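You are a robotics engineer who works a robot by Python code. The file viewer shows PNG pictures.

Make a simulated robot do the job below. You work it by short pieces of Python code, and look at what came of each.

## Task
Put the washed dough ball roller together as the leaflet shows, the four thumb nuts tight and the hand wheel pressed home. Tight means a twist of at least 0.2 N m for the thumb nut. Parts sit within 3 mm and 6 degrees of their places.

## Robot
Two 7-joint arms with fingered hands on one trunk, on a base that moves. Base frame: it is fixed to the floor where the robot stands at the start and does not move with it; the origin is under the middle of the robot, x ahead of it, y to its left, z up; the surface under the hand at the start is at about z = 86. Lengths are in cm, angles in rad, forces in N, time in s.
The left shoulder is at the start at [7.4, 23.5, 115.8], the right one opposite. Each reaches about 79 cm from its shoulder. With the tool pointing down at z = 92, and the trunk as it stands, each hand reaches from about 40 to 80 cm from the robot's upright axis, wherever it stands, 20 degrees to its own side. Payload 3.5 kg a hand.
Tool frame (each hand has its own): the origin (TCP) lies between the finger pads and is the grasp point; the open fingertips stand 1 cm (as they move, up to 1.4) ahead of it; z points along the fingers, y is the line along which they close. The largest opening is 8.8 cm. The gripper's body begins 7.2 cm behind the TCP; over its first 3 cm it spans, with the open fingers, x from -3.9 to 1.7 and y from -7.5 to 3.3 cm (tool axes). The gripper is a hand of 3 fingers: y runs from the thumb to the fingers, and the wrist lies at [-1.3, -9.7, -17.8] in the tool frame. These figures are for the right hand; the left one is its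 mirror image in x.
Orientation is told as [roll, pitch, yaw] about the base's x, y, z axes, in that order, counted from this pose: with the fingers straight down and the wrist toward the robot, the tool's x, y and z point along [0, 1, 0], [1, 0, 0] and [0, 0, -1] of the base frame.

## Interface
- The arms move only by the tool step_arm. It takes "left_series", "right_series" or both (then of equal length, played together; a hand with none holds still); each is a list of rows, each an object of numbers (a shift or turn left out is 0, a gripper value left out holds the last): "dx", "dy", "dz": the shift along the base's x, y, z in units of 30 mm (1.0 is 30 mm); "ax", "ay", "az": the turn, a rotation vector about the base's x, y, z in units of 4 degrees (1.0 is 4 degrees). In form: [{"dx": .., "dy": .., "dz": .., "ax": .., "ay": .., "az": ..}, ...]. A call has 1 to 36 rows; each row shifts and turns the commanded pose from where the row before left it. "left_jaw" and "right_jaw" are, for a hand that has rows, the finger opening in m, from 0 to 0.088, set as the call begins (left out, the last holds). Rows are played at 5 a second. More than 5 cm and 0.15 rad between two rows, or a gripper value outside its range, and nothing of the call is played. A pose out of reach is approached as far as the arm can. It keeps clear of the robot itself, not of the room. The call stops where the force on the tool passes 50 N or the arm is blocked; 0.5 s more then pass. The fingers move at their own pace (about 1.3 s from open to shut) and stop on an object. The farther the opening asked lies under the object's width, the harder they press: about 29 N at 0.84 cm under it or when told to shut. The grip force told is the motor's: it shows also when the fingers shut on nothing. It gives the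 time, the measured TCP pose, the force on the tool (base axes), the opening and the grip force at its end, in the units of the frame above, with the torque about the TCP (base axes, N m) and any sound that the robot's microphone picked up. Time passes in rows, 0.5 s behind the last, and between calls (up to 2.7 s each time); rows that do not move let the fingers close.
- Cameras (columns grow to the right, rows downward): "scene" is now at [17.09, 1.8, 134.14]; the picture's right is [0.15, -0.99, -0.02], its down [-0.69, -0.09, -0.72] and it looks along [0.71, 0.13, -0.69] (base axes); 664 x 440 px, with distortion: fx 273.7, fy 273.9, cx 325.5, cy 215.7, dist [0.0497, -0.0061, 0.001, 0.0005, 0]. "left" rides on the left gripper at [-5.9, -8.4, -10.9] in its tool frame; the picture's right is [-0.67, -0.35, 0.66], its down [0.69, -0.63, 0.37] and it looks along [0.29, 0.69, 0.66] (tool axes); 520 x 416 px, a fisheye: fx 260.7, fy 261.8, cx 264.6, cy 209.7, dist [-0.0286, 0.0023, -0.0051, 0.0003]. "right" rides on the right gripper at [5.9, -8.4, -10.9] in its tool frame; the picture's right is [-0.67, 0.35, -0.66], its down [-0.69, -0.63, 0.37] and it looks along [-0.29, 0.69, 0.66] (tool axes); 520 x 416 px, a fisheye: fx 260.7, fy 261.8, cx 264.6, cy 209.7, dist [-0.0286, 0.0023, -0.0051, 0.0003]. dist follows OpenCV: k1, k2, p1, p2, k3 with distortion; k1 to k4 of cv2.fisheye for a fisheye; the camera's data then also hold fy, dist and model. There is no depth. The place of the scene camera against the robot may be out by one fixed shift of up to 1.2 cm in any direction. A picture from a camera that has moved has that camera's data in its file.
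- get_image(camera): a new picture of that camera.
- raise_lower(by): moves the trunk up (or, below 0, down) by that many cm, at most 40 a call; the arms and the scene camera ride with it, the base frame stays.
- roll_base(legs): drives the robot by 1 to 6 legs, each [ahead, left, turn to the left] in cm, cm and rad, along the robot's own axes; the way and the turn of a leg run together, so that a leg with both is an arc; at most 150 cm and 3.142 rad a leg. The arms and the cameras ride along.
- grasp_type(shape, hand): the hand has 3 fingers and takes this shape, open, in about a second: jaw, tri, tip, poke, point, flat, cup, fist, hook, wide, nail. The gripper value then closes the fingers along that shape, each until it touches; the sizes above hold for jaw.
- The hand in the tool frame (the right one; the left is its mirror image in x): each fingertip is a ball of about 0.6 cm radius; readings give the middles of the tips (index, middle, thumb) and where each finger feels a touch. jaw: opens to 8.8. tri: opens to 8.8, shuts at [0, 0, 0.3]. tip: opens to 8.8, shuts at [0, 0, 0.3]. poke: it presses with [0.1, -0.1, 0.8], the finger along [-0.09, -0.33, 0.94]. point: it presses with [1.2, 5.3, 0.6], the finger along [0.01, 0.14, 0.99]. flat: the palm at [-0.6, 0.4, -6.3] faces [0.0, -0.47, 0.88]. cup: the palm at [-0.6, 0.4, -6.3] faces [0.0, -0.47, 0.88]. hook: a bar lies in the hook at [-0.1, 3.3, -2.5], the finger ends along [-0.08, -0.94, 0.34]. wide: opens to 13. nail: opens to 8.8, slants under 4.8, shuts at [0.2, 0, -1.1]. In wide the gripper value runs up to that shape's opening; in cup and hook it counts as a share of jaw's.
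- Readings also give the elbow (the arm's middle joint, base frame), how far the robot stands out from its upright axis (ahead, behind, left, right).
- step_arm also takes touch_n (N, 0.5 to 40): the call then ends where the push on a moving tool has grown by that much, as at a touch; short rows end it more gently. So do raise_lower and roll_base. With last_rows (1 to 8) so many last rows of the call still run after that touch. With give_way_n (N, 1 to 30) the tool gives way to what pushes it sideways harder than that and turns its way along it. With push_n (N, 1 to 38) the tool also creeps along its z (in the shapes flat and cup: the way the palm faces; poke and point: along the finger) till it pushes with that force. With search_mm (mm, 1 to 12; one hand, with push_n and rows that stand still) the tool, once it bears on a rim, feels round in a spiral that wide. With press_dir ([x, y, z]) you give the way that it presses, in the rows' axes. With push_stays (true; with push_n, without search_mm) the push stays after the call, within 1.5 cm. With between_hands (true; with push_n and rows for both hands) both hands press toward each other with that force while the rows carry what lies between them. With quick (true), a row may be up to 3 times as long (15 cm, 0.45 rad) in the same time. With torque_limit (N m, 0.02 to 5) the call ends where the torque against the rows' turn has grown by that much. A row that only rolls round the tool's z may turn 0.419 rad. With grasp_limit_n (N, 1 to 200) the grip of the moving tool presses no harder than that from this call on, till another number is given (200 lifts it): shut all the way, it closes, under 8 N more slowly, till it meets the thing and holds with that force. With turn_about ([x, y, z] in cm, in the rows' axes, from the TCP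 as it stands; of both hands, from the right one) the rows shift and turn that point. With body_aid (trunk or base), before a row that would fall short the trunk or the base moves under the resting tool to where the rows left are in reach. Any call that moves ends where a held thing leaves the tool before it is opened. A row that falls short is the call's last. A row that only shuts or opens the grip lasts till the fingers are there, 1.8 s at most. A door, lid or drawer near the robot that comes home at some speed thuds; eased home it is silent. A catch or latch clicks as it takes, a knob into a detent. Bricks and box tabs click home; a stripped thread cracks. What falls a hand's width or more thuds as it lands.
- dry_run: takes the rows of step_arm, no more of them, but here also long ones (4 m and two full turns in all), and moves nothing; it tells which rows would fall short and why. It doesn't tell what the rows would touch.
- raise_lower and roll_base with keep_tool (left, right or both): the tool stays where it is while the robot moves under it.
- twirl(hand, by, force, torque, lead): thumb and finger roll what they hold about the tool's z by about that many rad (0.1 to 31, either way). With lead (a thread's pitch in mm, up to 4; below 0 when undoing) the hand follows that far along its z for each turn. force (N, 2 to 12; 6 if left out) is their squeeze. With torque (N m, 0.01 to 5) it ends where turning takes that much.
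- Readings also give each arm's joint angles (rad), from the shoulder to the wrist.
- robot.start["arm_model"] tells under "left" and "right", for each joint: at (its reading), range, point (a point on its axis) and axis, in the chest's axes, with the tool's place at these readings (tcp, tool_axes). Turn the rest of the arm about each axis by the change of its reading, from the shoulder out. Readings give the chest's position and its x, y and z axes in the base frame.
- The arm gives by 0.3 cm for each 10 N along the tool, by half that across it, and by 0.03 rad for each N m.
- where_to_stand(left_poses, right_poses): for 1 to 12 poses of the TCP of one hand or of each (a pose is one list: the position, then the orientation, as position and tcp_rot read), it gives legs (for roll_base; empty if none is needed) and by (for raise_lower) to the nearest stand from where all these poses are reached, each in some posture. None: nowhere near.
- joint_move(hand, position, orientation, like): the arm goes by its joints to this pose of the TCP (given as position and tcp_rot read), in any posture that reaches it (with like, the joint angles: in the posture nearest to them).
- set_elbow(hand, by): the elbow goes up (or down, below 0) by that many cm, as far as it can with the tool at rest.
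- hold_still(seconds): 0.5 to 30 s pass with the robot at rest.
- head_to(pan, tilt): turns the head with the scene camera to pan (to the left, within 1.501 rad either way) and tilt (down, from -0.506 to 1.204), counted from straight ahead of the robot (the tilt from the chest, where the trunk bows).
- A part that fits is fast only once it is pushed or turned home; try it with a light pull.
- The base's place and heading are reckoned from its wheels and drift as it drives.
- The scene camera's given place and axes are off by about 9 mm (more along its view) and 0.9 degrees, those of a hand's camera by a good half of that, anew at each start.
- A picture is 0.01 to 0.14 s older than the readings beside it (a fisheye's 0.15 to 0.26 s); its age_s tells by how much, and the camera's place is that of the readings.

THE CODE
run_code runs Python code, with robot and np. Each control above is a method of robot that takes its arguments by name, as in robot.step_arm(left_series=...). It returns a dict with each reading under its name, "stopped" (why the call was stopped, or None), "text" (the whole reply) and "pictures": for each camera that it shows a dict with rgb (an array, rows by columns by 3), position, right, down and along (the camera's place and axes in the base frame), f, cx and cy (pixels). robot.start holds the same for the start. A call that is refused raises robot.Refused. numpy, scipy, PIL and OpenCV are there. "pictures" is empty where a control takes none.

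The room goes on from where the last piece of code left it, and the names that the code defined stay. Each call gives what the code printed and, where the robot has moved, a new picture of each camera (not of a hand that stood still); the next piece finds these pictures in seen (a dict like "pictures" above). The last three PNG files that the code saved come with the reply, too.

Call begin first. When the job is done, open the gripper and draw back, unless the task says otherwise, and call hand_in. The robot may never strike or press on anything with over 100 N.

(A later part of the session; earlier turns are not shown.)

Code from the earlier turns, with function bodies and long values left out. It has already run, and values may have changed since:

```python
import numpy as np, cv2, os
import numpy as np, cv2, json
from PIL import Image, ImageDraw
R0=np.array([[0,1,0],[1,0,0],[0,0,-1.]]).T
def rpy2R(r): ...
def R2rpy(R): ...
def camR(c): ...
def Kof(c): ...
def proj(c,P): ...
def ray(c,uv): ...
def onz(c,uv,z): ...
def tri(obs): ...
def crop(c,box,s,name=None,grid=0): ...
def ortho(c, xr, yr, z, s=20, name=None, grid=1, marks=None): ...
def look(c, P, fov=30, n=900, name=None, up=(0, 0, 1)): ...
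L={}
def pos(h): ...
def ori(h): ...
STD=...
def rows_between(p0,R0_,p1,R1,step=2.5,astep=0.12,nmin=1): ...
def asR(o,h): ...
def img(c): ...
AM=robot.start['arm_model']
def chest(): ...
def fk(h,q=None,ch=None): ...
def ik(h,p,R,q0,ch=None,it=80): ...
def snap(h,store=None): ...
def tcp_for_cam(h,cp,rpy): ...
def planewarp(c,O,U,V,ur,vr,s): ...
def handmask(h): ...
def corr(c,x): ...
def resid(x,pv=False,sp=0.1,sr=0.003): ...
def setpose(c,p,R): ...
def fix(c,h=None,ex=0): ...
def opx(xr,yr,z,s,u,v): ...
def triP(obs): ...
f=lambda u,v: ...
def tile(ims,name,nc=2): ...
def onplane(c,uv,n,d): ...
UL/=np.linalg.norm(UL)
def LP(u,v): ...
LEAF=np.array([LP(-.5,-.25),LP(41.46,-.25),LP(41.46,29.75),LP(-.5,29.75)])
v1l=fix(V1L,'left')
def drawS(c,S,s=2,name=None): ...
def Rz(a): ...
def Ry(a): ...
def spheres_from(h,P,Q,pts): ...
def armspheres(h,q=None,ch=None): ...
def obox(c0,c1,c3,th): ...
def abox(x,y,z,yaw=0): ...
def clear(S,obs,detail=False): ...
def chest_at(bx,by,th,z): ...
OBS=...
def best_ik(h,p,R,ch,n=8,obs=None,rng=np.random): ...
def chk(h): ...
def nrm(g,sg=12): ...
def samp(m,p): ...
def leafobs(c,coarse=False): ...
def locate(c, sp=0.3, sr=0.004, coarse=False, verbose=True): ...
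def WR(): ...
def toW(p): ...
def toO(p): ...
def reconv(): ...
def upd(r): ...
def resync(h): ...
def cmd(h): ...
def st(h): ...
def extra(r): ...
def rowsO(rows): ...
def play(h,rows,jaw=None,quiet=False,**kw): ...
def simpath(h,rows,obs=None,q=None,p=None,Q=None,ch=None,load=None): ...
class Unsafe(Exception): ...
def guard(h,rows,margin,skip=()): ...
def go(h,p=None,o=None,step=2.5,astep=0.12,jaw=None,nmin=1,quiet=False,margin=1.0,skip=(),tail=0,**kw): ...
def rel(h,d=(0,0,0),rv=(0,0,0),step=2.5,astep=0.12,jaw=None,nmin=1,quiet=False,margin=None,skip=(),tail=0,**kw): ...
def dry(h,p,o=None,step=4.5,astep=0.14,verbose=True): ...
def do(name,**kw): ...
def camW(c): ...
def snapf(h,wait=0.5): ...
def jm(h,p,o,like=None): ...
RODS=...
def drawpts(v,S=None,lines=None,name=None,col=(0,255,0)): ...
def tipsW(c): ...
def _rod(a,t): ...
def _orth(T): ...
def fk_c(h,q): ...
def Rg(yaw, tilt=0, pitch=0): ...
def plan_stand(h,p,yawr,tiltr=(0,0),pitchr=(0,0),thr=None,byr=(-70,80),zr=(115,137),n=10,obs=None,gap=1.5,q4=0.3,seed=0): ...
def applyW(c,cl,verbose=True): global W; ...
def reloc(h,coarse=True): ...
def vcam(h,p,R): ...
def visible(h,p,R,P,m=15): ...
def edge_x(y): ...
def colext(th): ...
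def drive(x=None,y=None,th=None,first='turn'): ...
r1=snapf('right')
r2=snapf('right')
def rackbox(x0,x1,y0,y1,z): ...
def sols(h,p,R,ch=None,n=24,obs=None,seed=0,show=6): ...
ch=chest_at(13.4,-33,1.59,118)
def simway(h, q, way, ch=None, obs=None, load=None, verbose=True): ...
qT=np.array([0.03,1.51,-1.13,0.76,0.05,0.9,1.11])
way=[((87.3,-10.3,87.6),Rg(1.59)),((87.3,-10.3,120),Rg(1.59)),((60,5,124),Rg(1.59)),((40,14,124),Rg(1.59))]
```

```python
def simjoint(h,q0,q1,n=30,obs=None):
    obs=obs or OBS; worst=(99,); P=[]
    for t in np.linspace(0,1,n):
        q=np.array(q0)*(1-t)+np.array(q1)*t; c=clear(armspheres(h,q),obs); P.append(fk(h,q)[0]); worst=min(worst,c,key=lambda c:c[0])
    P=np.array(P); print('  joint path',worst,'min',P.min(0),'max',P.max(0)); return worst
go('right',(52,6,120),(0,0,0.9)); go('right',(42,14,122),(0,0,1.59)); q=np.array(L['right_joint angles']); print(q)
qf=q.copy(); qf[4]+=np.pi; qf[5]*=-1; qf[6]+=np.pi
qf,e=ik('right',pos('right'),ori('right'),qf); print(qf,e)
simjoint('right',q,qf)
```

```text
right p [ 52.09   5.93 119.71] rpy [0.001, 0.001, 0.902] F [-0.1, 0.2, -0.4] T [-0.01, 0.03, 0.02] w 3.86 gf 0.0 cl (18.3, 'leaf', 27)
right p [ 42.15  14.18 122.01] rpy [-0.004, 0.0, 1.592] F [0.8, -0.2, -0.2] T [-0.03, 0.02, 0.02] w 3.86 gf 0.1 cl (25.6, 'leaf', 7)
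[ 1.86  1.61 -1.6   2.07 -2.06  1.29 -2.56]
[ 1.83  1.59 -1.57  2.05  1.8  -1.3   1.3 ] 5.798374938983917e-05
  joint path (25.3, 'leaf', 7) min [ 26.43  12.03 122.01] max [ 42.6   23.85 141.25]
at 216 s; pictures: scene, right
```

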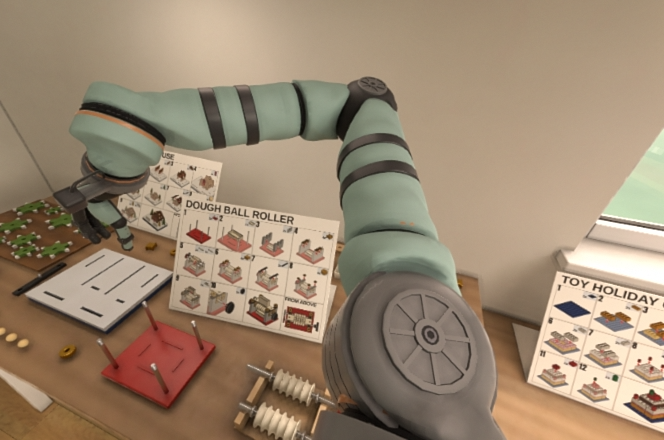

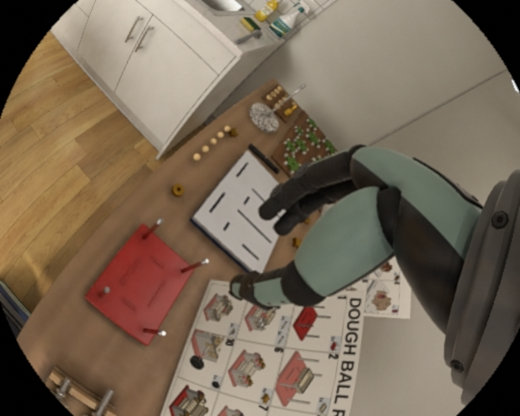

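```python
go('left',(0,6,120),(0,0,1.59))
jm('right',pos('right'),Rg(1.59),qf); print(L['right_joint angles'])
def dryway(h,way):
    p,Q=cmd(h); rows=[]
    for p1,Q1 in way:
        rows+=rows_between(p,Q,p1,Q1,6,0.2); p,Q=np.array(p1,float),Q1
    if len(rows)>36:
        p,Q=cmd(h); rows=[]
        for p1,Q1 in way: rows+=rows_between(p,Q,p1,Q1,1e3,1e3,36//len(way)); p,Q=np.array(p1,float),Q1
    r=robot.dry_run(**{h+'_series':rowsO(rows)}); print(len(rows),[l for l in r['text'].split('\n') if 'fingertips' not in l])
    return simway(h,L[h+'_joint angles'],[cmd(h)]+list(way))
dryway('right',[((60,5,118),Rg(1.59)),((76,-12,118),Rg(1.59)),((87,-14,114),Rg(1.59)),((87.3,-10.3,100),Rg(1.59)),((87.3,-10.3,87.6),Rg(1.59))]);
```

```text
left p [  0.02   5.92 120.05] rpy [-0.002, 0.001, 1.589] F [-0.3, 0.2, 0.3] T [0.0, 0.04, -0.02] w 4.05 gf 0.1 cl (44.4, 'NR', 27)
right p [ 42.2   14.3  122.04] rpy [0.001, 0.002, 1.589] F [0.1, 0.0, -0.8] T [-0.03, -0.01, 0.01] w 3.87 gf 0.0 cl (25.1, 'leaf', 7)
[1.812, 1.606, -1.539, 2.061, 1.803, -1.307, 1.3]
16 ['every row is in reach']
   [ 60   5 118] (13.1, 'leaf', 27) err 0.0 q [ 1.68  2.16 -1.66  2.08  1.93 -1.03  0.57]
   [ 76 -12 118] (7.0, 'leaf', 27) err 0.038 q [ 1.14  2.54 -1.62  1.74  2.83 -0.99 -0.63]
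   [ 87 -14 114] (6.9, 'leaf', 27) err 0.0 q [ 1.67  2.34 -2.05  1.16  2.83 -1.26 -0.78]
   [ 87.3 -10.3 100. ] (6.9, 'leaf', 25) err 0.161 q [ 1.83  2.23 -2.54  1.29  2.83 -0.72 -1.06]
   [ 87.3 -10.3  87.6] (2.7, 'leaf', 19) err 0.418 q [ 1.45  1.95 -2.54  1.5   2.83 -0.19 -1.1 ]
at 222 s; pictures: scene, left
```

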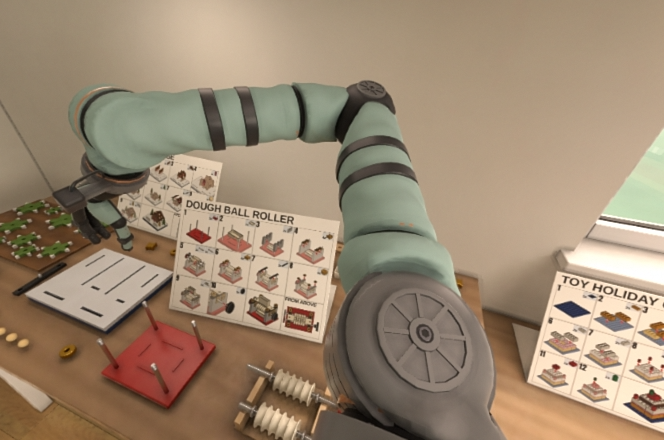

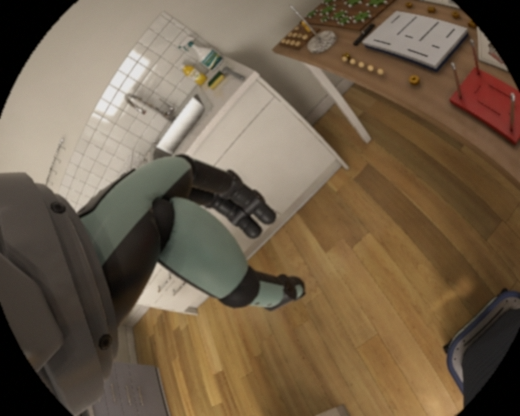

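```python
def ej(h): print('   q',L[h+'_joint angles'],'elbow',L[h+'_elbow'])
for p in [(60,5,121),(72,-8,121),(82,-14,120)]:
    go('right',p,Rg(1.59),margin=3); ej('right')
r2=snapf('right')
ortho(r2,(72,104),(-30,25),87,s=24,name='a.png',grid=2);
```

```text
right p [ 59.86   4.93 120.97] rpy [0.001, 0.0, 1.591] F [0.4, 0.2, 0.8] T [-0.01, -0.01, -0.01] w 3.87 gf 0.1 cl (15.3, 'leaf', 27)
   q [1.676, 2.162, -1.56, 2.053, 2.026, -1.127, 0.579] elbow [ 65.17 -33.56 137.31]
right p [ 71.77  -8.04 120.91] rpy [0.001, 0.0, 1.591] F [0.2, -0.7, 0.6] T [0.01, -0.01, 0.0] w 3.87 gf 0.0 cl (10.4, 'leaf', 27)
   q [1.775, 2.55, -1.684, 1.887, 2.334, -1.311, 0.023] elbow [ 62.27 -43.92 133.79]
right p [ 82.05 -14.03 120.14] rpy [0.001, 0.0, 1.591] F [0.3, -0.3, -0.1] T [-0.03, 0.03, -0.01] w 3.87 gf 0.0 cl (11.2, 'leaf', 27)
   q [1.831, 2.532, -1.778, 1.456, 2.52, -1.485, -0.332] elbow [ 62.91 -43.03 133.07]
at 229 s; pictures: scene, right, a.png
```

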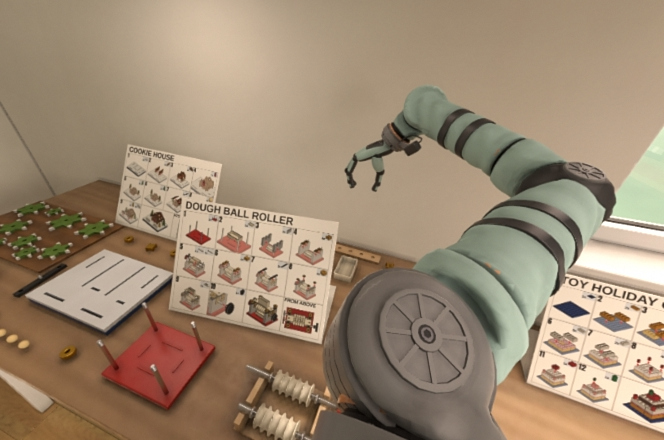

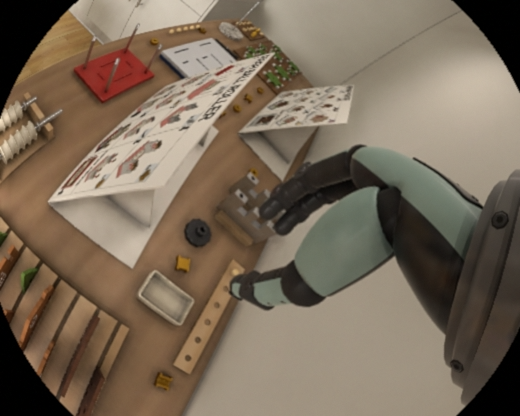

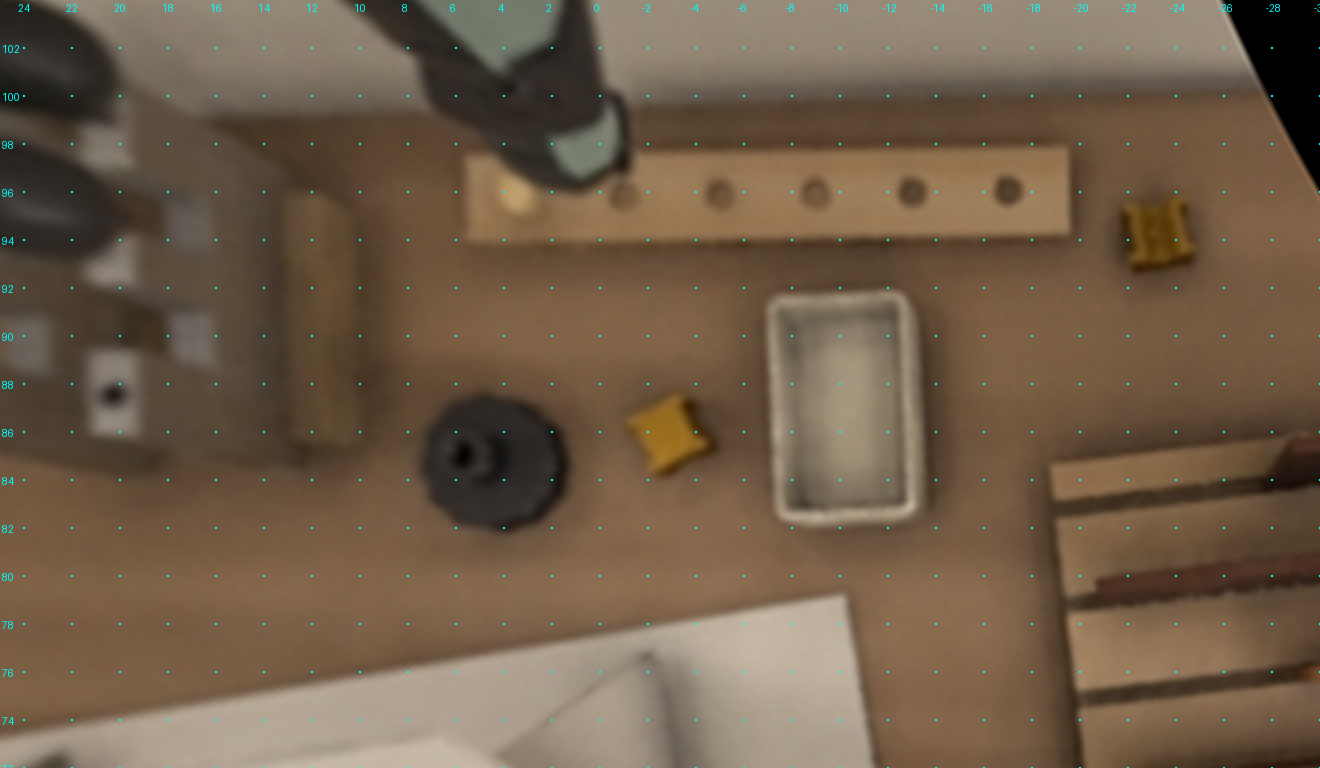

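```python
NB=np.cross(UL,[0,0,1.])*-1; NB=NB*np.sign(NB[0]); print(NB)
c0=LEAF[0]*[1,1,0]+UL*21+NB*11.5+[0,0,96]
OBS['strut']=(c0,np.array([NB,-UL,[0,0,1]]).T,np.array([4.3,13.5,10]))
print(c0+NB*4.3+UL*13.5)
OBS['strip']=abox((94,98),(-19.6,5.5),(86,87.3))
for p in [(86,-13,112),(87,-12,104)]:
    go('right',p,Rg(1.59),margin=3); ej('right')
r3=snapf('right')
ortho(r3,(78,100),(-28,10),87.2,s=35,name='a.png',grid=1);
```

```text
[ 0.99  0.16 -0.  ]
[74.82 -3.25 96.  ]
right p [ 86.21 -12.97 111.95] rpy [-0.001, -0.003, 1.591] F [-0.7, 0.2, 0.0] T [0.01, -0.01, -0.05] w 3.87 gf 0.1 cl (8.6, 'wall', 19)
   q [2.028, 2.449, -2.135, 1.236, 2.512, -1.326, -0.602] elbow [ 64.49 -39.96 130.77]
right p [ 87.02 -11.92 103.89] rpy [-0.001, -0.001, 1.591] F [-0.1, 0.2, -0.2] T [0.0, 0.02, 0.0] w 3.87 gf 0.1 cl (7.7, 'wall', 19)
   q [2.286, 2.436, -2.498, 1.103, 2.496, -1.171, -0.789] elbow [ 65.16 -37.91 127.85]
at 233 s; pictures: scene, right, a.png
```

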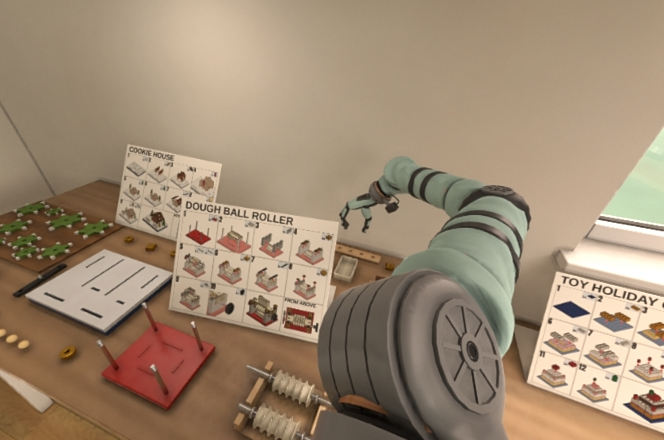

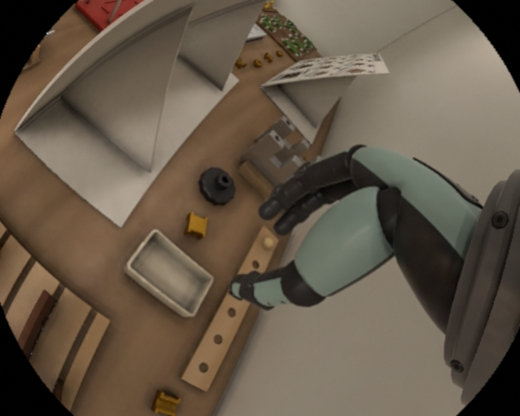

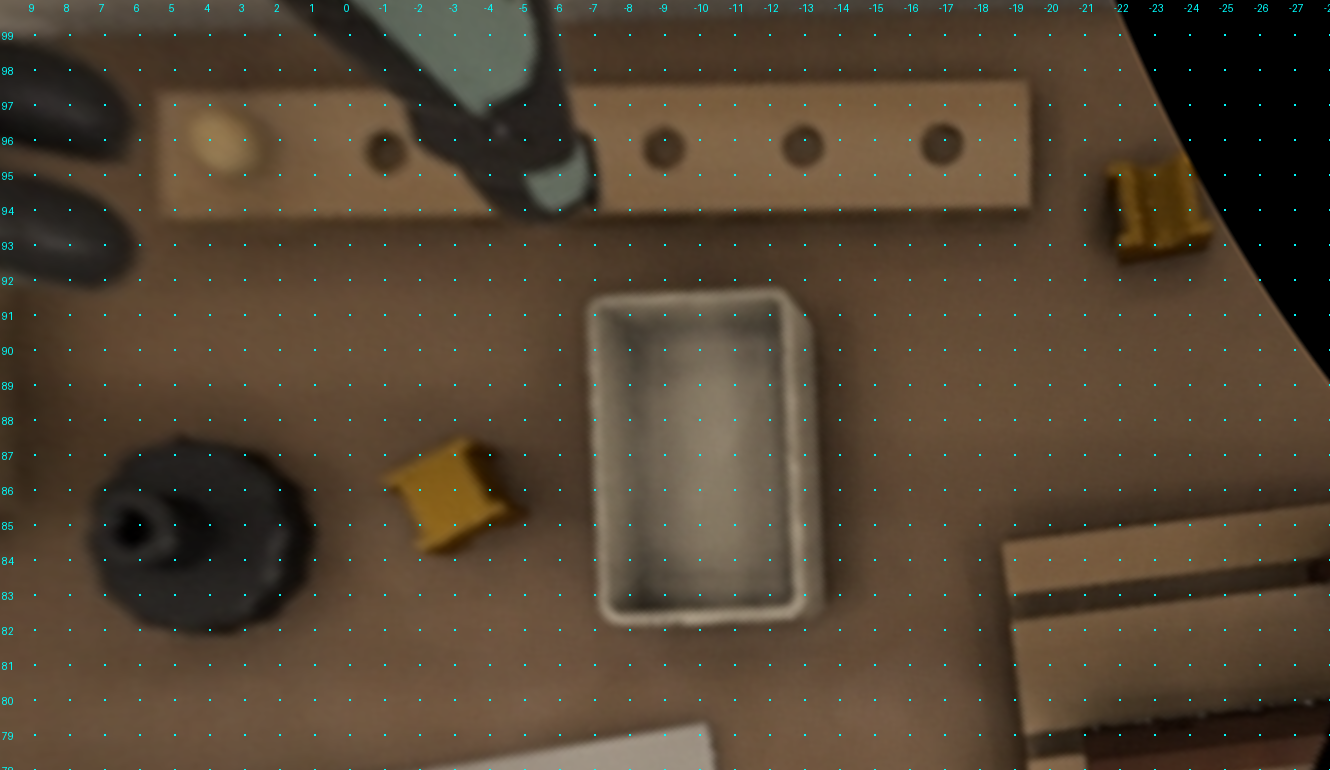

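```python
f2=lambda u,v: opx((72,104),(-30,25),87,24,u,v); f3=lambda u,v: opx((78,100),(-28,10),87.2,35,u,v)
print('hub',triP([(r2,f2(463,454)),(r3,f3(131,528))]))
for z in (88.0,88.4):
    pass
ims=[ortho(c,(81,93),(-15,-5),z,s=45,grid=1) for z in (88.2,) for c in (r2,r3,locate(v1l))]
tile(ims,'a.png',3)
```

```text
hub (array([84.65,  4.25, 89.22]), [array([0., 0.]), array([-0., -0.])])
locate n 122 rms 0.23 dp [0.03 0.1  0.07] dr(deg) [-0.02 -0.01 -0.07]
at 233 s; pictures: a.png
```

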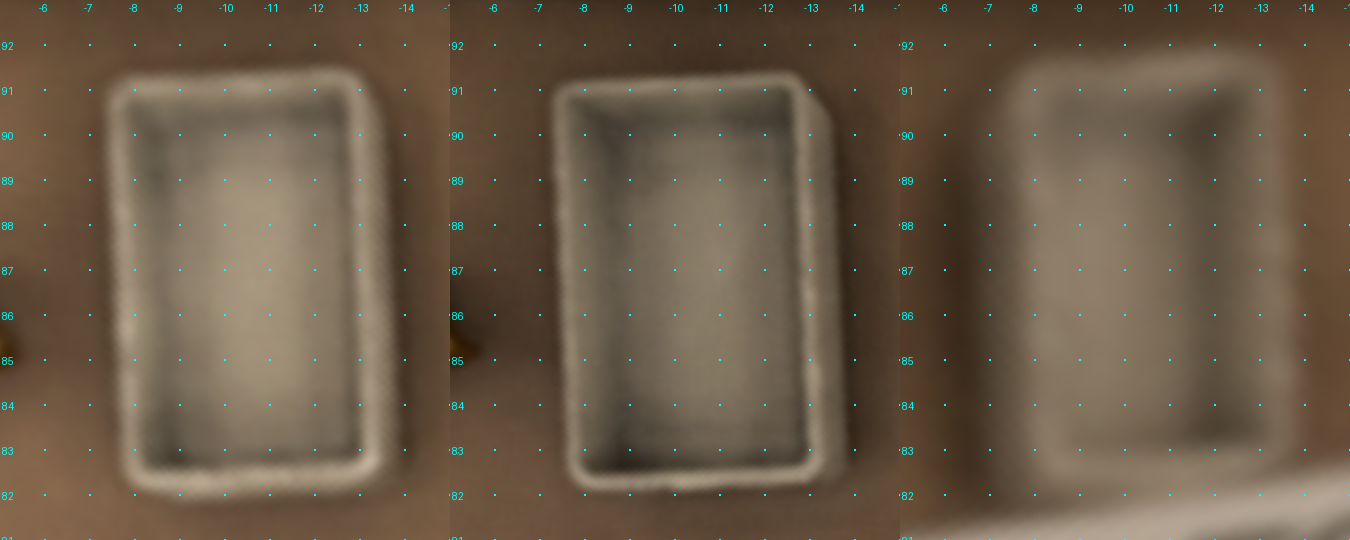

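```python
dryway('right',[((86.7,-10.45,97),Rg(1.61)),((86.7,-10.45,87.7),Rg(1.61))])
for z in (100,96,93):
    go('right',(86.7,-10.45,z),Rg(1.61),jaw=7.3,step=1.2,margin=1.5); ej('right')
c=snapf('right'); look(c,(86.7,-10.45,89),fov=60,n=800,name='a.png');
```

```text
4 ['right hand would fall short: row 2, 3, 4 (row 2: joint 2, 3 at its end (1 is at the shoulder); short by 2.5 cm and 0.0 rad; another posture of the arm reaches the last pose; with body_aid the robot looks for a place from which the rows are in reach)']
   [ 86.7  -10.45  97.  ] (7.8, 'wall', 19) err 0.181 q [ 2.4   2.54 -2.54  1.17  2.25 -1.11 -0.73]
   [ 86.7  -10.45  87.7 ] (5.5, 'rack2', 28) err 0.424 q [ 2.16  2.54 -2.54  1.39  2.2  -0.86 -0.72]
right p [ 86.6  -10.64  99.93] rpy [-0.001, -0.003, 1.611] F [-0.4, 0.4, -0.3] T [0.02, -0.04, 0.02] w 7.39 gf 0.1 cl (8.0, 'wall', 19)
   q [2.571, 2.552, -2.553, 1.026, 2.265, -1.253, -0.754] elbow [ 64.46 -36.12 122.58]
  >> right hand out of reach, approached as far as the arm can: row 1 (row 1: joint 2, 3 at its end (1 is at the shoulder); short by 0.6 cm and 0.0 rad)
right p [ 86.47 -10.68  99.52] rpy [-0.001, -0.003, 1.611] F [-0.3, 0.6, -0.6] T [0.02, 0.02, 0.01] w 7.39 gf 0.0 cl (7.9, 'wall', 19)
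   q [2.587, 2.553, -2.567, 1.012, 2.264, -1.25, -0.764] elbow [ 64.49 -36.14 122.42]
  >> right hand out of reach, approached as far as the arm can: row 1 (row 1: joint 2, 3 at its end (1 is at the shoulder); short by 1.0 cm and 0.0 rad)
right p [ 86.48 -10.69  99.53] rpy [-0.001, -0.003, 1.611] F [-0.3, 0.0, 0.5] T [-0.02, -0.01, -0.01] w 7.39 gf 0.0 cl (8.0, 'wall', 19)
   q [2.583, 2.555, -2.564, 1.016, 2.262, -1.25, -0.764] elbow [ 64.83 -36.31 122.57]
at 235 s; pictures: scene, right, a.png
```

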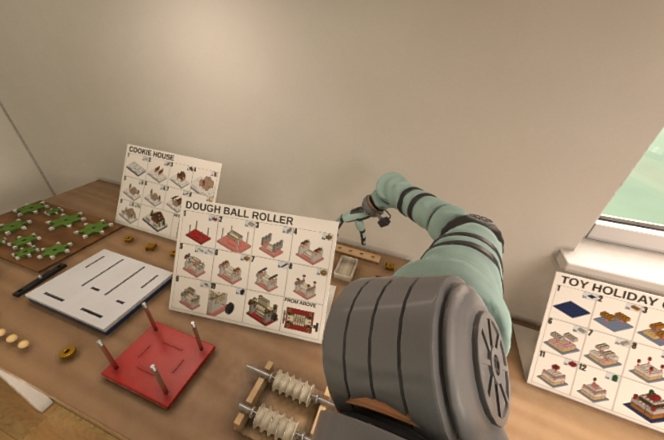

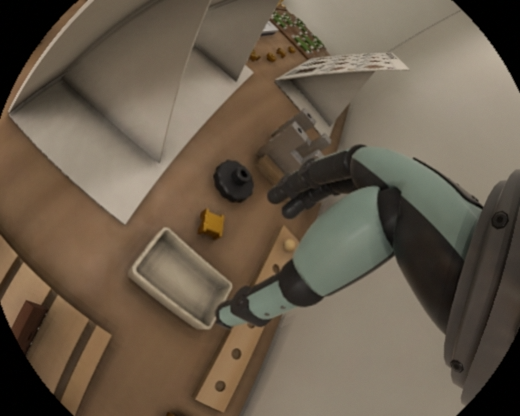

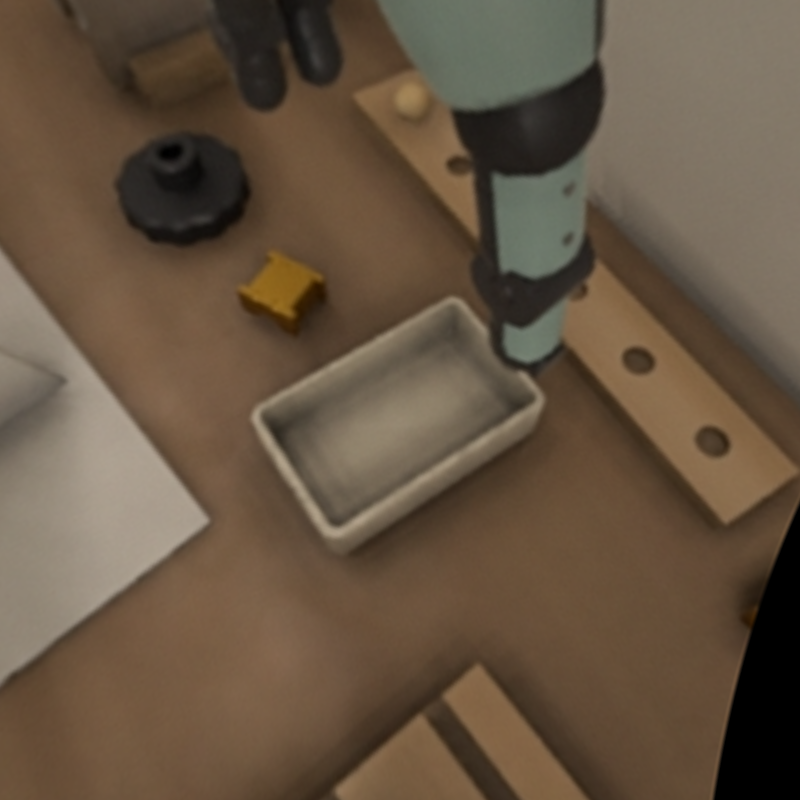

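```python
r=do('raise_lower',by=-11,keep_tool='right'); st('right'); ej('right'); print(L['chest position'],L['stands out'])
dryway('right',[((86.7,-10.45,97),Rg(1.61)),((86.7,-10.45,87.7),Rg(1.61))]);
```

```text
right p [ 86.72 -10.67  99.64] rpy [-0.001, -0.003, 1.611] F [0.0, 0.8, 0.2] T [0.01, 0.02, -0.02] w 7.39 gf 0.1 cl (7.9, 'wall', 19)
   q [2.279, 2.517, -2.126, 1.176, 2.41, -1.452, -0.571] elbow [ 64.43 -36.56 116.77]
[ 13.57 -32.23 116.32] [44.9, 25.7, 48.4, 80.9]
3 ['every row is in reach']
   [ 86.7  -10.45  97.  ] (7.9, 'wall', 19) err 0.0 q [ 2.33  2.53 -2.21  1.16  2.38 -1.4  -0.62]
   [ 86.7  -10.45  87.7 ] (1.9, 'rack2', 25) err 0.03 q [ 2.45  2.54 -2.54  1.07  2.42 -1.17 -0.86]
at 238 s; pictures: scene, left
```

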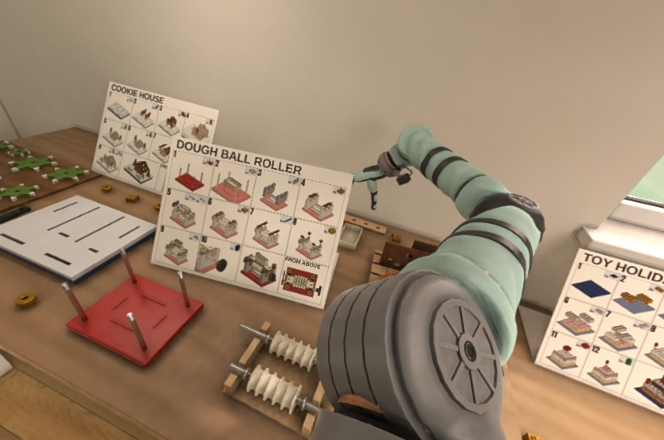

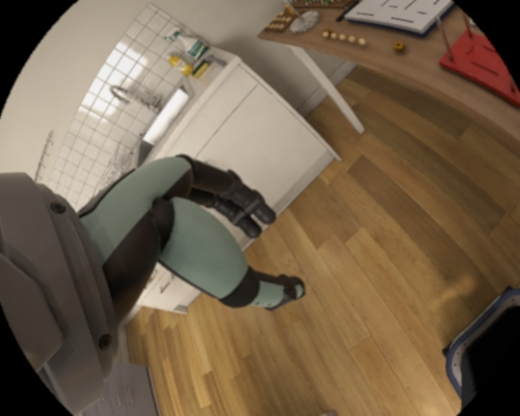

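```python
for z in (96,92):
    go('right',(86.7,-10.45,z),Rg(1.61),step=1.2,margin=1.5); ej('right')
c=snapf('right'); s=snapf('scene',0)
a=ortho(c,(80,94),(-17,-3),88.45,s=45,grid=1,marks=[(86.7,-10.45)])
tile([a,look(s,(83,-18,98),fov=30,n=630)],'a.png')
```

```text
right p [ 86.62 -10.36  95.86] rpy [-0.001, -0.003, 1.611] F [-0.3, -0.1, 0.1] T [-0.01, -0.01, 0.03] w 7.39 gf 0.1 cl (8.0, 'wall', 19)
   q [2.353, 2.541, -2.239, 1.161, 2.372, -1.375, -0.637] elbow [ 64.68 -36.72 114.7 ]
right p [ 86.64 -10.55  91.99] rpy [-0.001, 0.004, 1.61] F [-0.2, 0.5, -1.0] T [0.0, 0.06, 0.04] w 7.39 gf 0.0 cl (5.6, 'rack2', 25)
   q [2.447, 2.566, -2.358, 1.107, 2.337, -1.321, -0.717] elbow [ 64.09 -36.26 113.36]
at 241 s; pictures: scene, right, a.png
```

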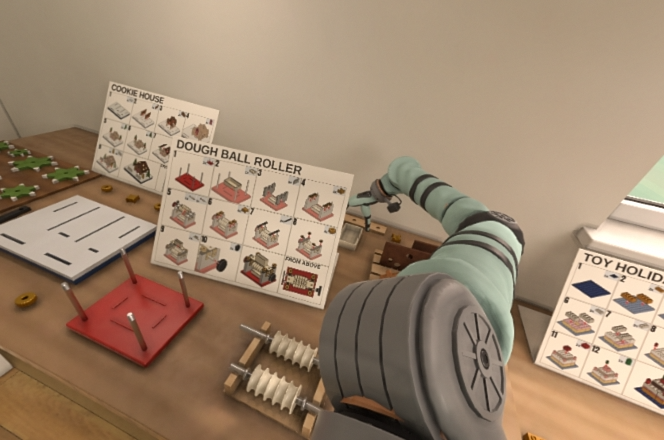

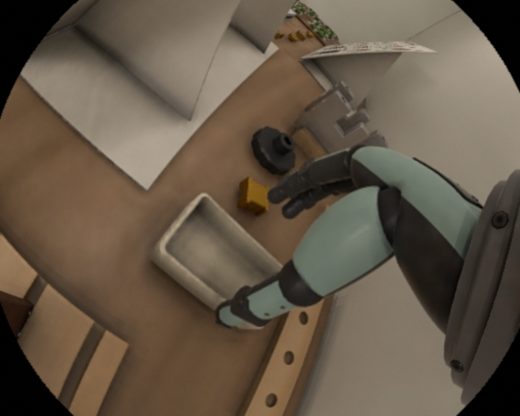

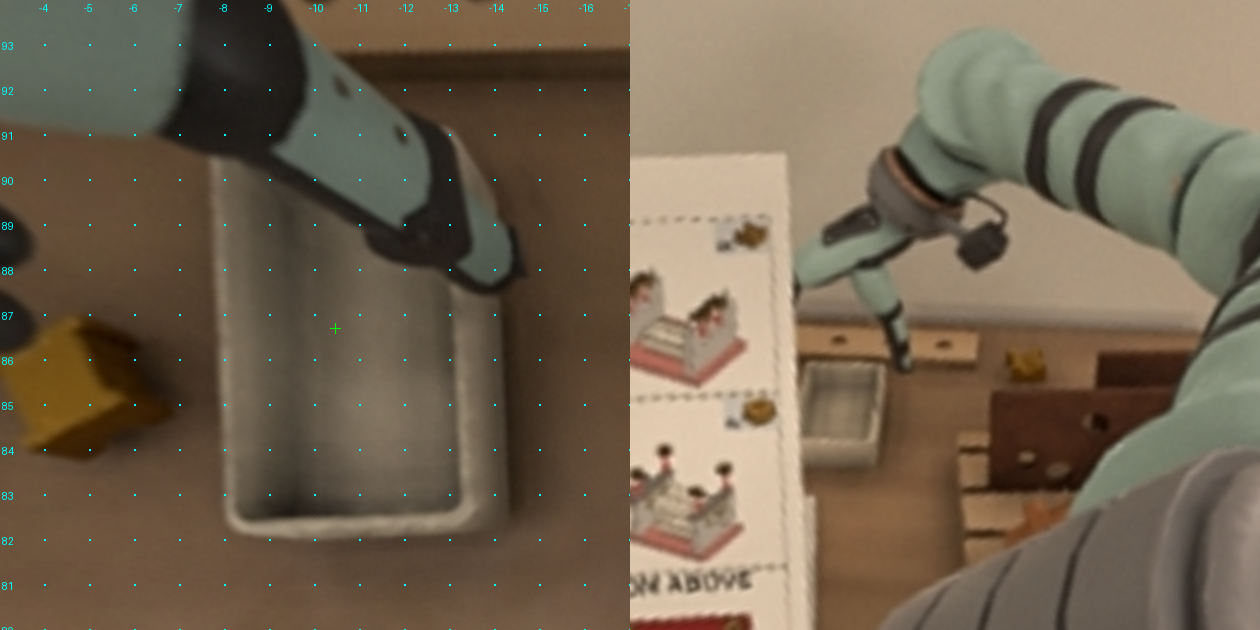

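```python
go('right',(86.7,-10.5,87.75),Rg(1.61),step=0.5,touch_n=3); ej('right')
def grip(h,jaw=0,n=8,rows=3,**kw):
    r=rel(h,jaw=jaw,nmin=rows,grasp_limit_n=n,quiet=True,**kw); st(h)
    print('   tips',L[h+'_fingertips'],[l for l in r['text'].split('\n') if 'touch' in l]); return r
if not L['stopped']:
    grip('right',0,8,8)
    c=snapf('right'); look(c,pos('right'),fov=60,n=700,name='a.png')
```

```text
right p [ 86.55 -10.45  87.78] rpy [-0.001, 0.004, 1.61] F [0.2, -0.1, -0.3] T [0.02, -0.01, -0.01] w 7.39 gf 0.1 cl (1.3, 'rack2', 25)
   q [2.508, 2.56, -2.517, 1.038, 2.379, -1.216, -0.841] elbow [ 64.38 -35.18 112.22]
  >> right_touch: [[0.77, 2.59, 0.41], [-0.73, 2.56, 0.32], [-0.04, -3.04, 0.29]]
right p [ 86.54 -10.49  87.79] rpy [-0.001, 0.004, 1.61] F [0.06, 0.26, 0.14] T [0.01, -0.03, -0.02] w 5.16 gf 8.4 cl (1.3, 'rack2', 25)
   tips [[0.73, 3.0, 0.45], [-0.68, 2.98, 0.32], [0.0, -3.4, 0.23]] ['right_touch: [[0.77, 2.59, 0.41], [-0.73, 2.56, 0.32], [-0.04, -3.04, 0.29]]']
  >> right_touch: [[0.76, 2.64, 0.43], [-0.67, 2.66, 0.35], [-0.07, -3.03, 0.31]]
at 246 s; pictures: scene, right, a.png
```

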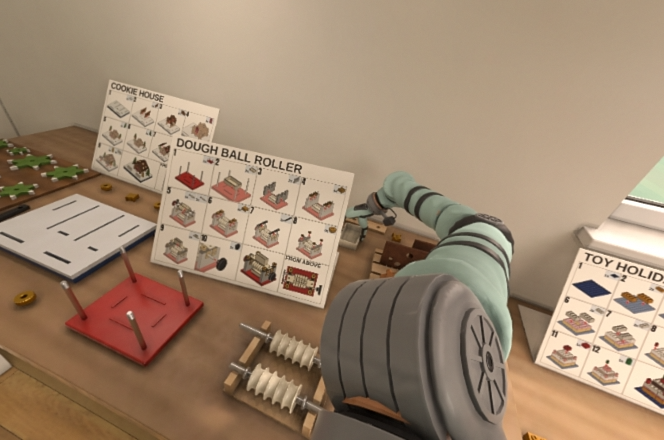

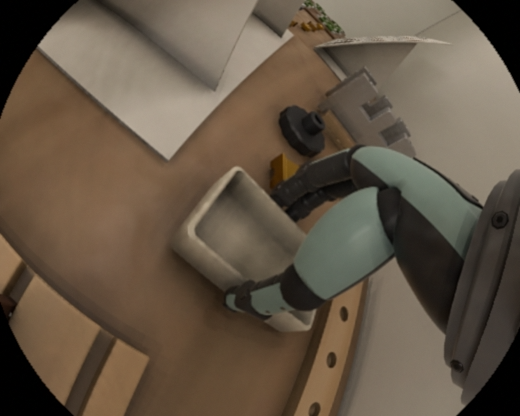

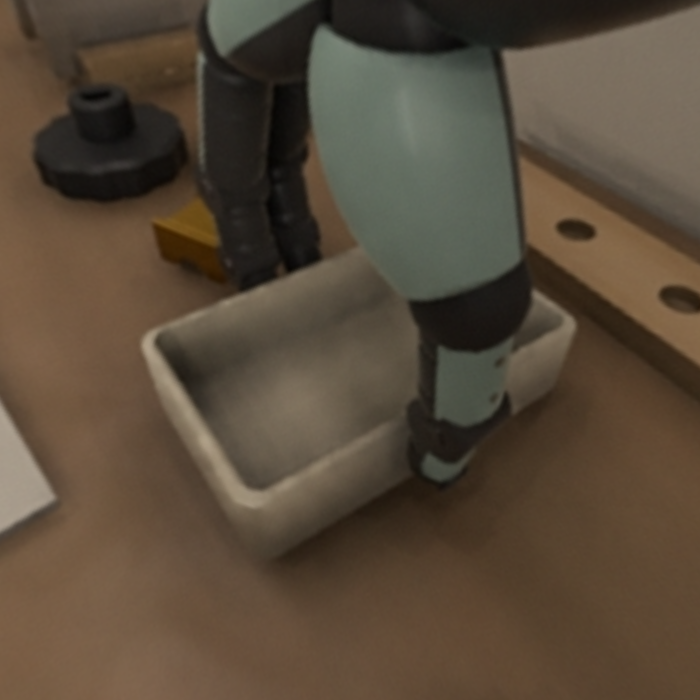

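```python
def extra(r):
    e=[l for l in r['text'].split('\n') if l.strip() and not l.startswith(STD) and 'joints allow a turn' not in l and 'mean force' not in l and '_touch' not in l]
    if e: print('  >>',' | '.join(e))
rel('right',(0,0,2),step=0.5); c=snapf('right'); print(L.get('right_touch'))
go('right',(87,-12,104),Rg(1.59),step=1.5)
do('raise_lower',by=11); st('right')
for p in [(84,-14,120),(72,-8,121),(60,5,121),(45,14,118)]:
    go('right',p,Rg(1.59),margin=3,step=2); ej('right')
print(L.get('right_touch'))
```

```text
right p [ 86.57 -10.52  89.79] rpy [-0.003, 0.004, 1.61] F [0.5, -0.1, -0.2] T [-0.01, 0.03, -0.03] w 5.16 gf 7.7 cl (3.2, 'rack2', 25)
[[0.79, 2.53, 0.4], [-0.68, 2.52, 0.3], [-0.04, -2.92, 0.28]]
right p [ 87.03 -11.92 103.95] rpy [0.001, -0.001, 1.593] F [-0.2, -0.8, -1.1] T [0.0, 0.0, 0.04] w 5.14 gf 8.2 cl (7.7, 'wall', 19)
right p [ 87.15 -11.9  114.7 ] rpy [0.001, -0.001, 1.593] F [-0.7, -0.1, 0.0] T [0.01, 0.02, 0.02] w 5.14 gf 8.1 cl (7.6, 'wall', 19)
right p [ 83.91 -14.12 120.27] rpy [-0.002, 0.0, 1.593] F [0.0, 0.3, -0.6] T [-0.01, 0.0, -0.02] w 5.14 gf 8.2 cl (11.0, 'wall', 19)
   q [1.677, 2.466, -1.772, 1.349, 2.655, -1.424, -0.471] elbow [ 63.   -42.01 135.53]
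right p [ 71.96  -8.03 121.01] rpy [-0.002, 0.0, 1.593] F [-0.1, -0.6, -0.1] T [-0.01, 0.03, -0.01] w 5.14 gf 8.0 cl (10.5, 'leaf', 27)
   q [1.517, 2.536, -1.587, 1.88, 2.442, -1.15, -0.117] elbow [ 61.5  -44.05 137.63]
right p [ 59.87   4.99 121.16] rpy [0.0, 0.0, 1.593] F [0.0, -0.6, -1.4] T [-0.01, 0.0, -0.03] w 5.05 gf 7.9 cl (15.3, 'leaf', 27)
   q [1.353, 2.169, -1.293, 2.047, 2.072, -1.033, 0.529] elbow [ 64.77 -33.3  139.68]
right p [ 44.99  13.9  118.08] rpy [-0.002, 0.0, 1.593] F [-1.0, 0.3, -0.6] T [-0.03, 0.04, 0.02] w 5.05 gf 8.0 cl (21.6, 'strut', 27)
   q [1.396, 1.653, -1.211, 2.084, 1.696, -1.272, 1.243] elbow [ 64.28 -18.07 136.54]
[[0.64, 2.56, 0.33], [-0.76, 2.66, 0.48], [0.03, -3.03, 0.3]]
at 260 s; pictures: scene, right, left
```

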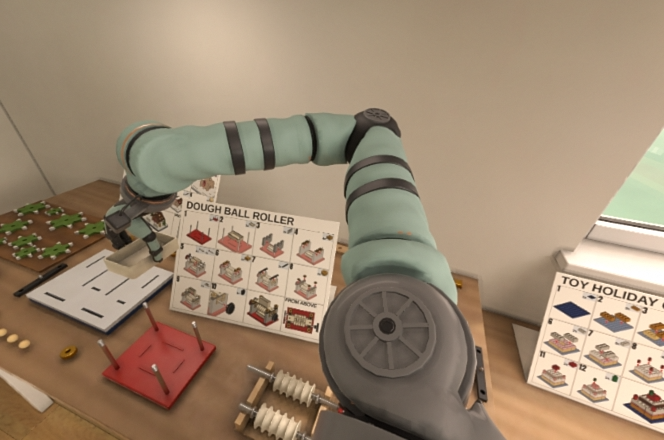

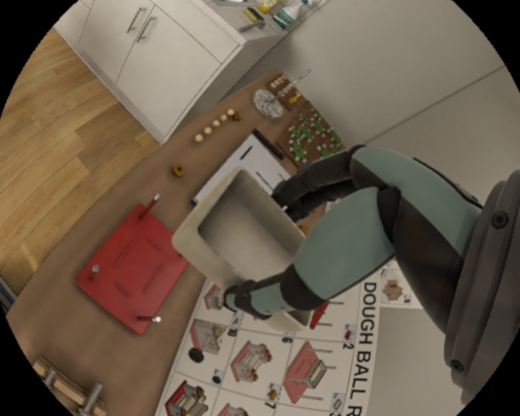

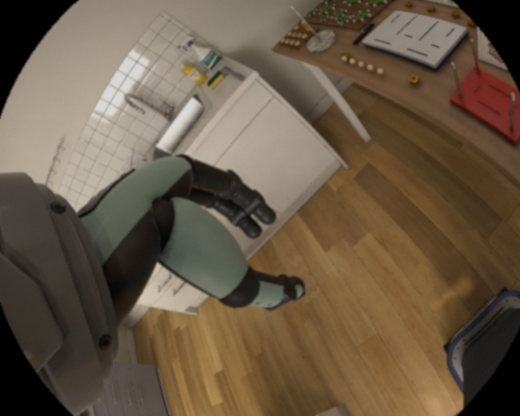

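```python
def camH(c):
    # camera in the hand's upright frame: X along closing axis (thumb->fingers), Y = tool x, Z up
    Q=R0@c['R'].T; return setpose(c,Q@(c['position']-c['tcp']),Q@camR(c))
def HtoW(c,p): return c['tcp']+c['R']@R0.T@np.array(p,float)
BASE=dict(c=np.array([42.93,18.11,87.5]),yaw=0.0245)
def BW(x,y,z=0): return BASE['c']+Rz(BASE['yaw'])@np.array([x,y,z],float)
dryway('right',[((43,16,108),Rg(0.8)),((43,18,105),Rg(0.023)),((43,18,89.3),Rg(0.023))])
go('right',(43,16,108),Rg(0.8)); go('right',(43,18,103),Rg(0.023)); ej('right')
cl=reloc('right'); c=snapf('right',0)
a=ortho(camH(c),(-6,6),(-6,6),0.62,s=50,grid=1,marks=[(-.2+i*2.8,j*4.5) for i in(-1,1) for j in(-1,1)])
b=ortho(c,(34,52),(8,29),87.5,s=33.34,grid=1,marks=list(RODS.values()))
Image.fromarray(np.hstack([np.array(a),np.array(b)[:600]])).save('a.png')
```

```text
11 ['every row is in reach']
   [ 43  16 108] (12.9, 'NR', 28) err 0.0 q [ 1.42  1.28 -1.45  2.    1.57 -1.84  2.48]
   [ 43  18 105] (11.2, 'FR', 27) err 0.0 q [ 1.97  0.81 -2.33  1.58  2.16 -1.55  2.96]
   [43.  18.  89.3] (2.4, 'NR', 21) err 0.0 q [ 1.65  0.57 -2.42  1.32  2.01 -1.26  2.97]
right p [ 42.98  15.93 107.95] rpy [-0.003, -0.002, 0.794] F [0.4, -0.9, -1.3] T [0.0, -0.02, 0.03] w 5.05 gf 8.4 cl (13.1, 'NR', 28)
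right p [ 43.13  18.01 102.91] rpy [-0.0, -0.002, 0.022] F [-0.2, -0.8, -0.1] T [0.04, -0.05, 0.0] w 4.99 gf 7.7 cl (9.5, 'FR', 27)
   q [1.888, 0.848, -2.244, 1.576, 2.1, -1.604, 3.016] elbow [ 46.96  -2.1  138.8 ]
reloc right n 111 rms 0.11 [ 0.43  0.1  -0.08] [-0.08  0.03 -0.14]
W [-0.01, -0.0011, 0.0163] base [ 13.7  -32.85   1.59]
at 265 s; pictures: scene, right, a.png
```

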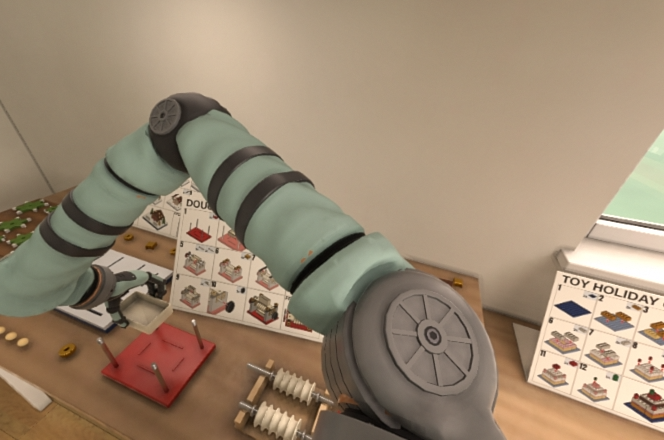

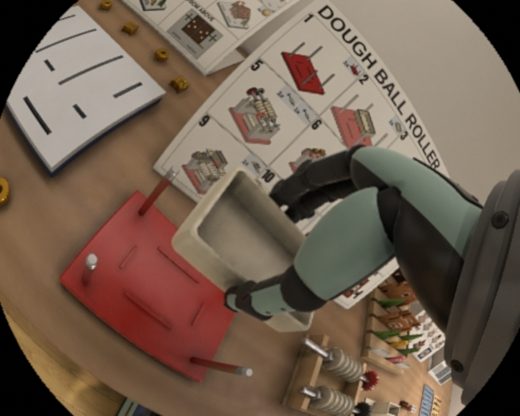

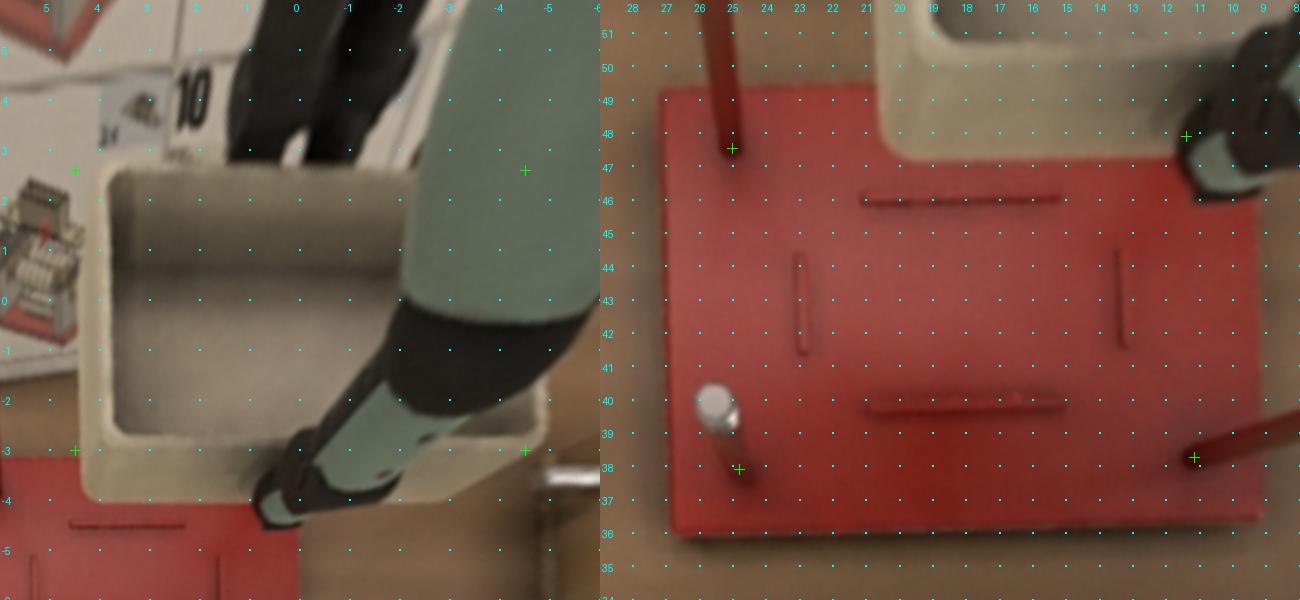

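```python
fs=sorted(os.listdir('pics'),key=lambda f:os.path.getmtime('pics/'+f)); print(len(fs),fs[-14:])
rs=[f for f in fs if 'right' in f and f.endswith('.png')][-3:]; print(rs)
ims=[]
for f in rs:
    d=dict(c); d['rgb']=np.array(Image.open('pics/'+f).convert('RGB')); ims.append(ortho(camH(d),(-6,6),(-6,6),0.62,s=38,grid=1))
tile(ims,'a.png',3)
```

```text
384 ['171_right.json', '001_scene.json', '168_right.png', '291_right.json', '305_right.png', '000_right.json', '194_right.png', '313_right.png', '274_left.png', '019_scene.png', '045_right.png', '212_right.png', '084_left.png', '344_right.json']
['313_right.png', '045_right.png', '212_right.png']
at 265 s; pictures: a.png
```

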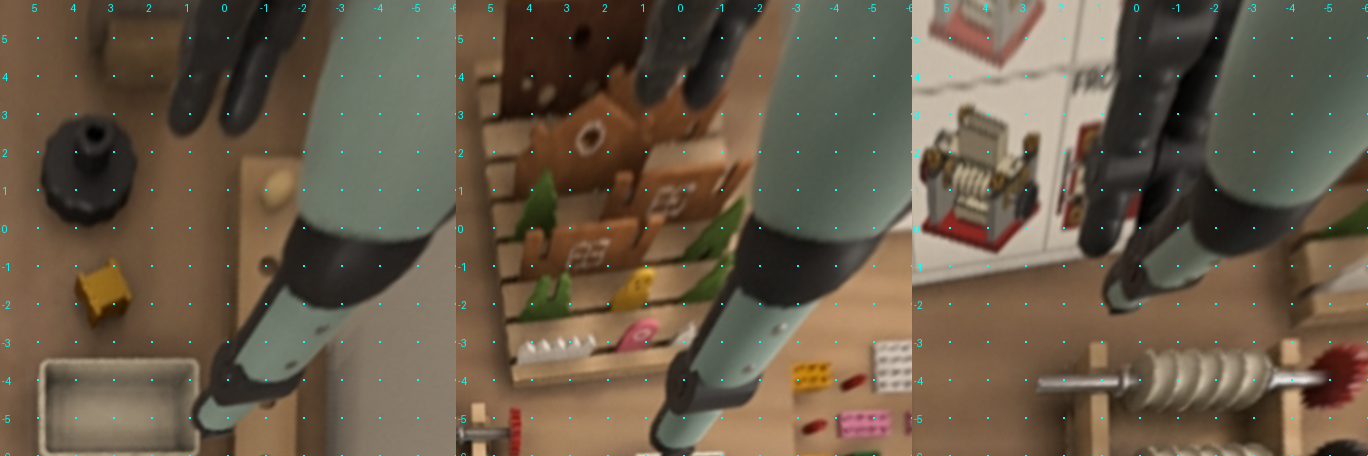

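```python
rs=sorted(f for f in os.listdir('pics') if 'right' in f and f.endswith('.png'))[-8:]; print(rs)
ims=[]
for f in rs[:]:
    d=dict(c); d['rgb']=np.array(Image.open('pics/'+f).convert('RGB')); ims.append(ortho(camH(d),(-5,4),(-6,6),0.62,s=29,grid=1))
tile(ims,'a.png',4)
```

```text
['322_right.png', '326_right.png', '327_right.png', '330_right.png', '337_right.png', '342_right.png', '343_right.png', '344_right.png']
at 265 s; pictures: a.png
```

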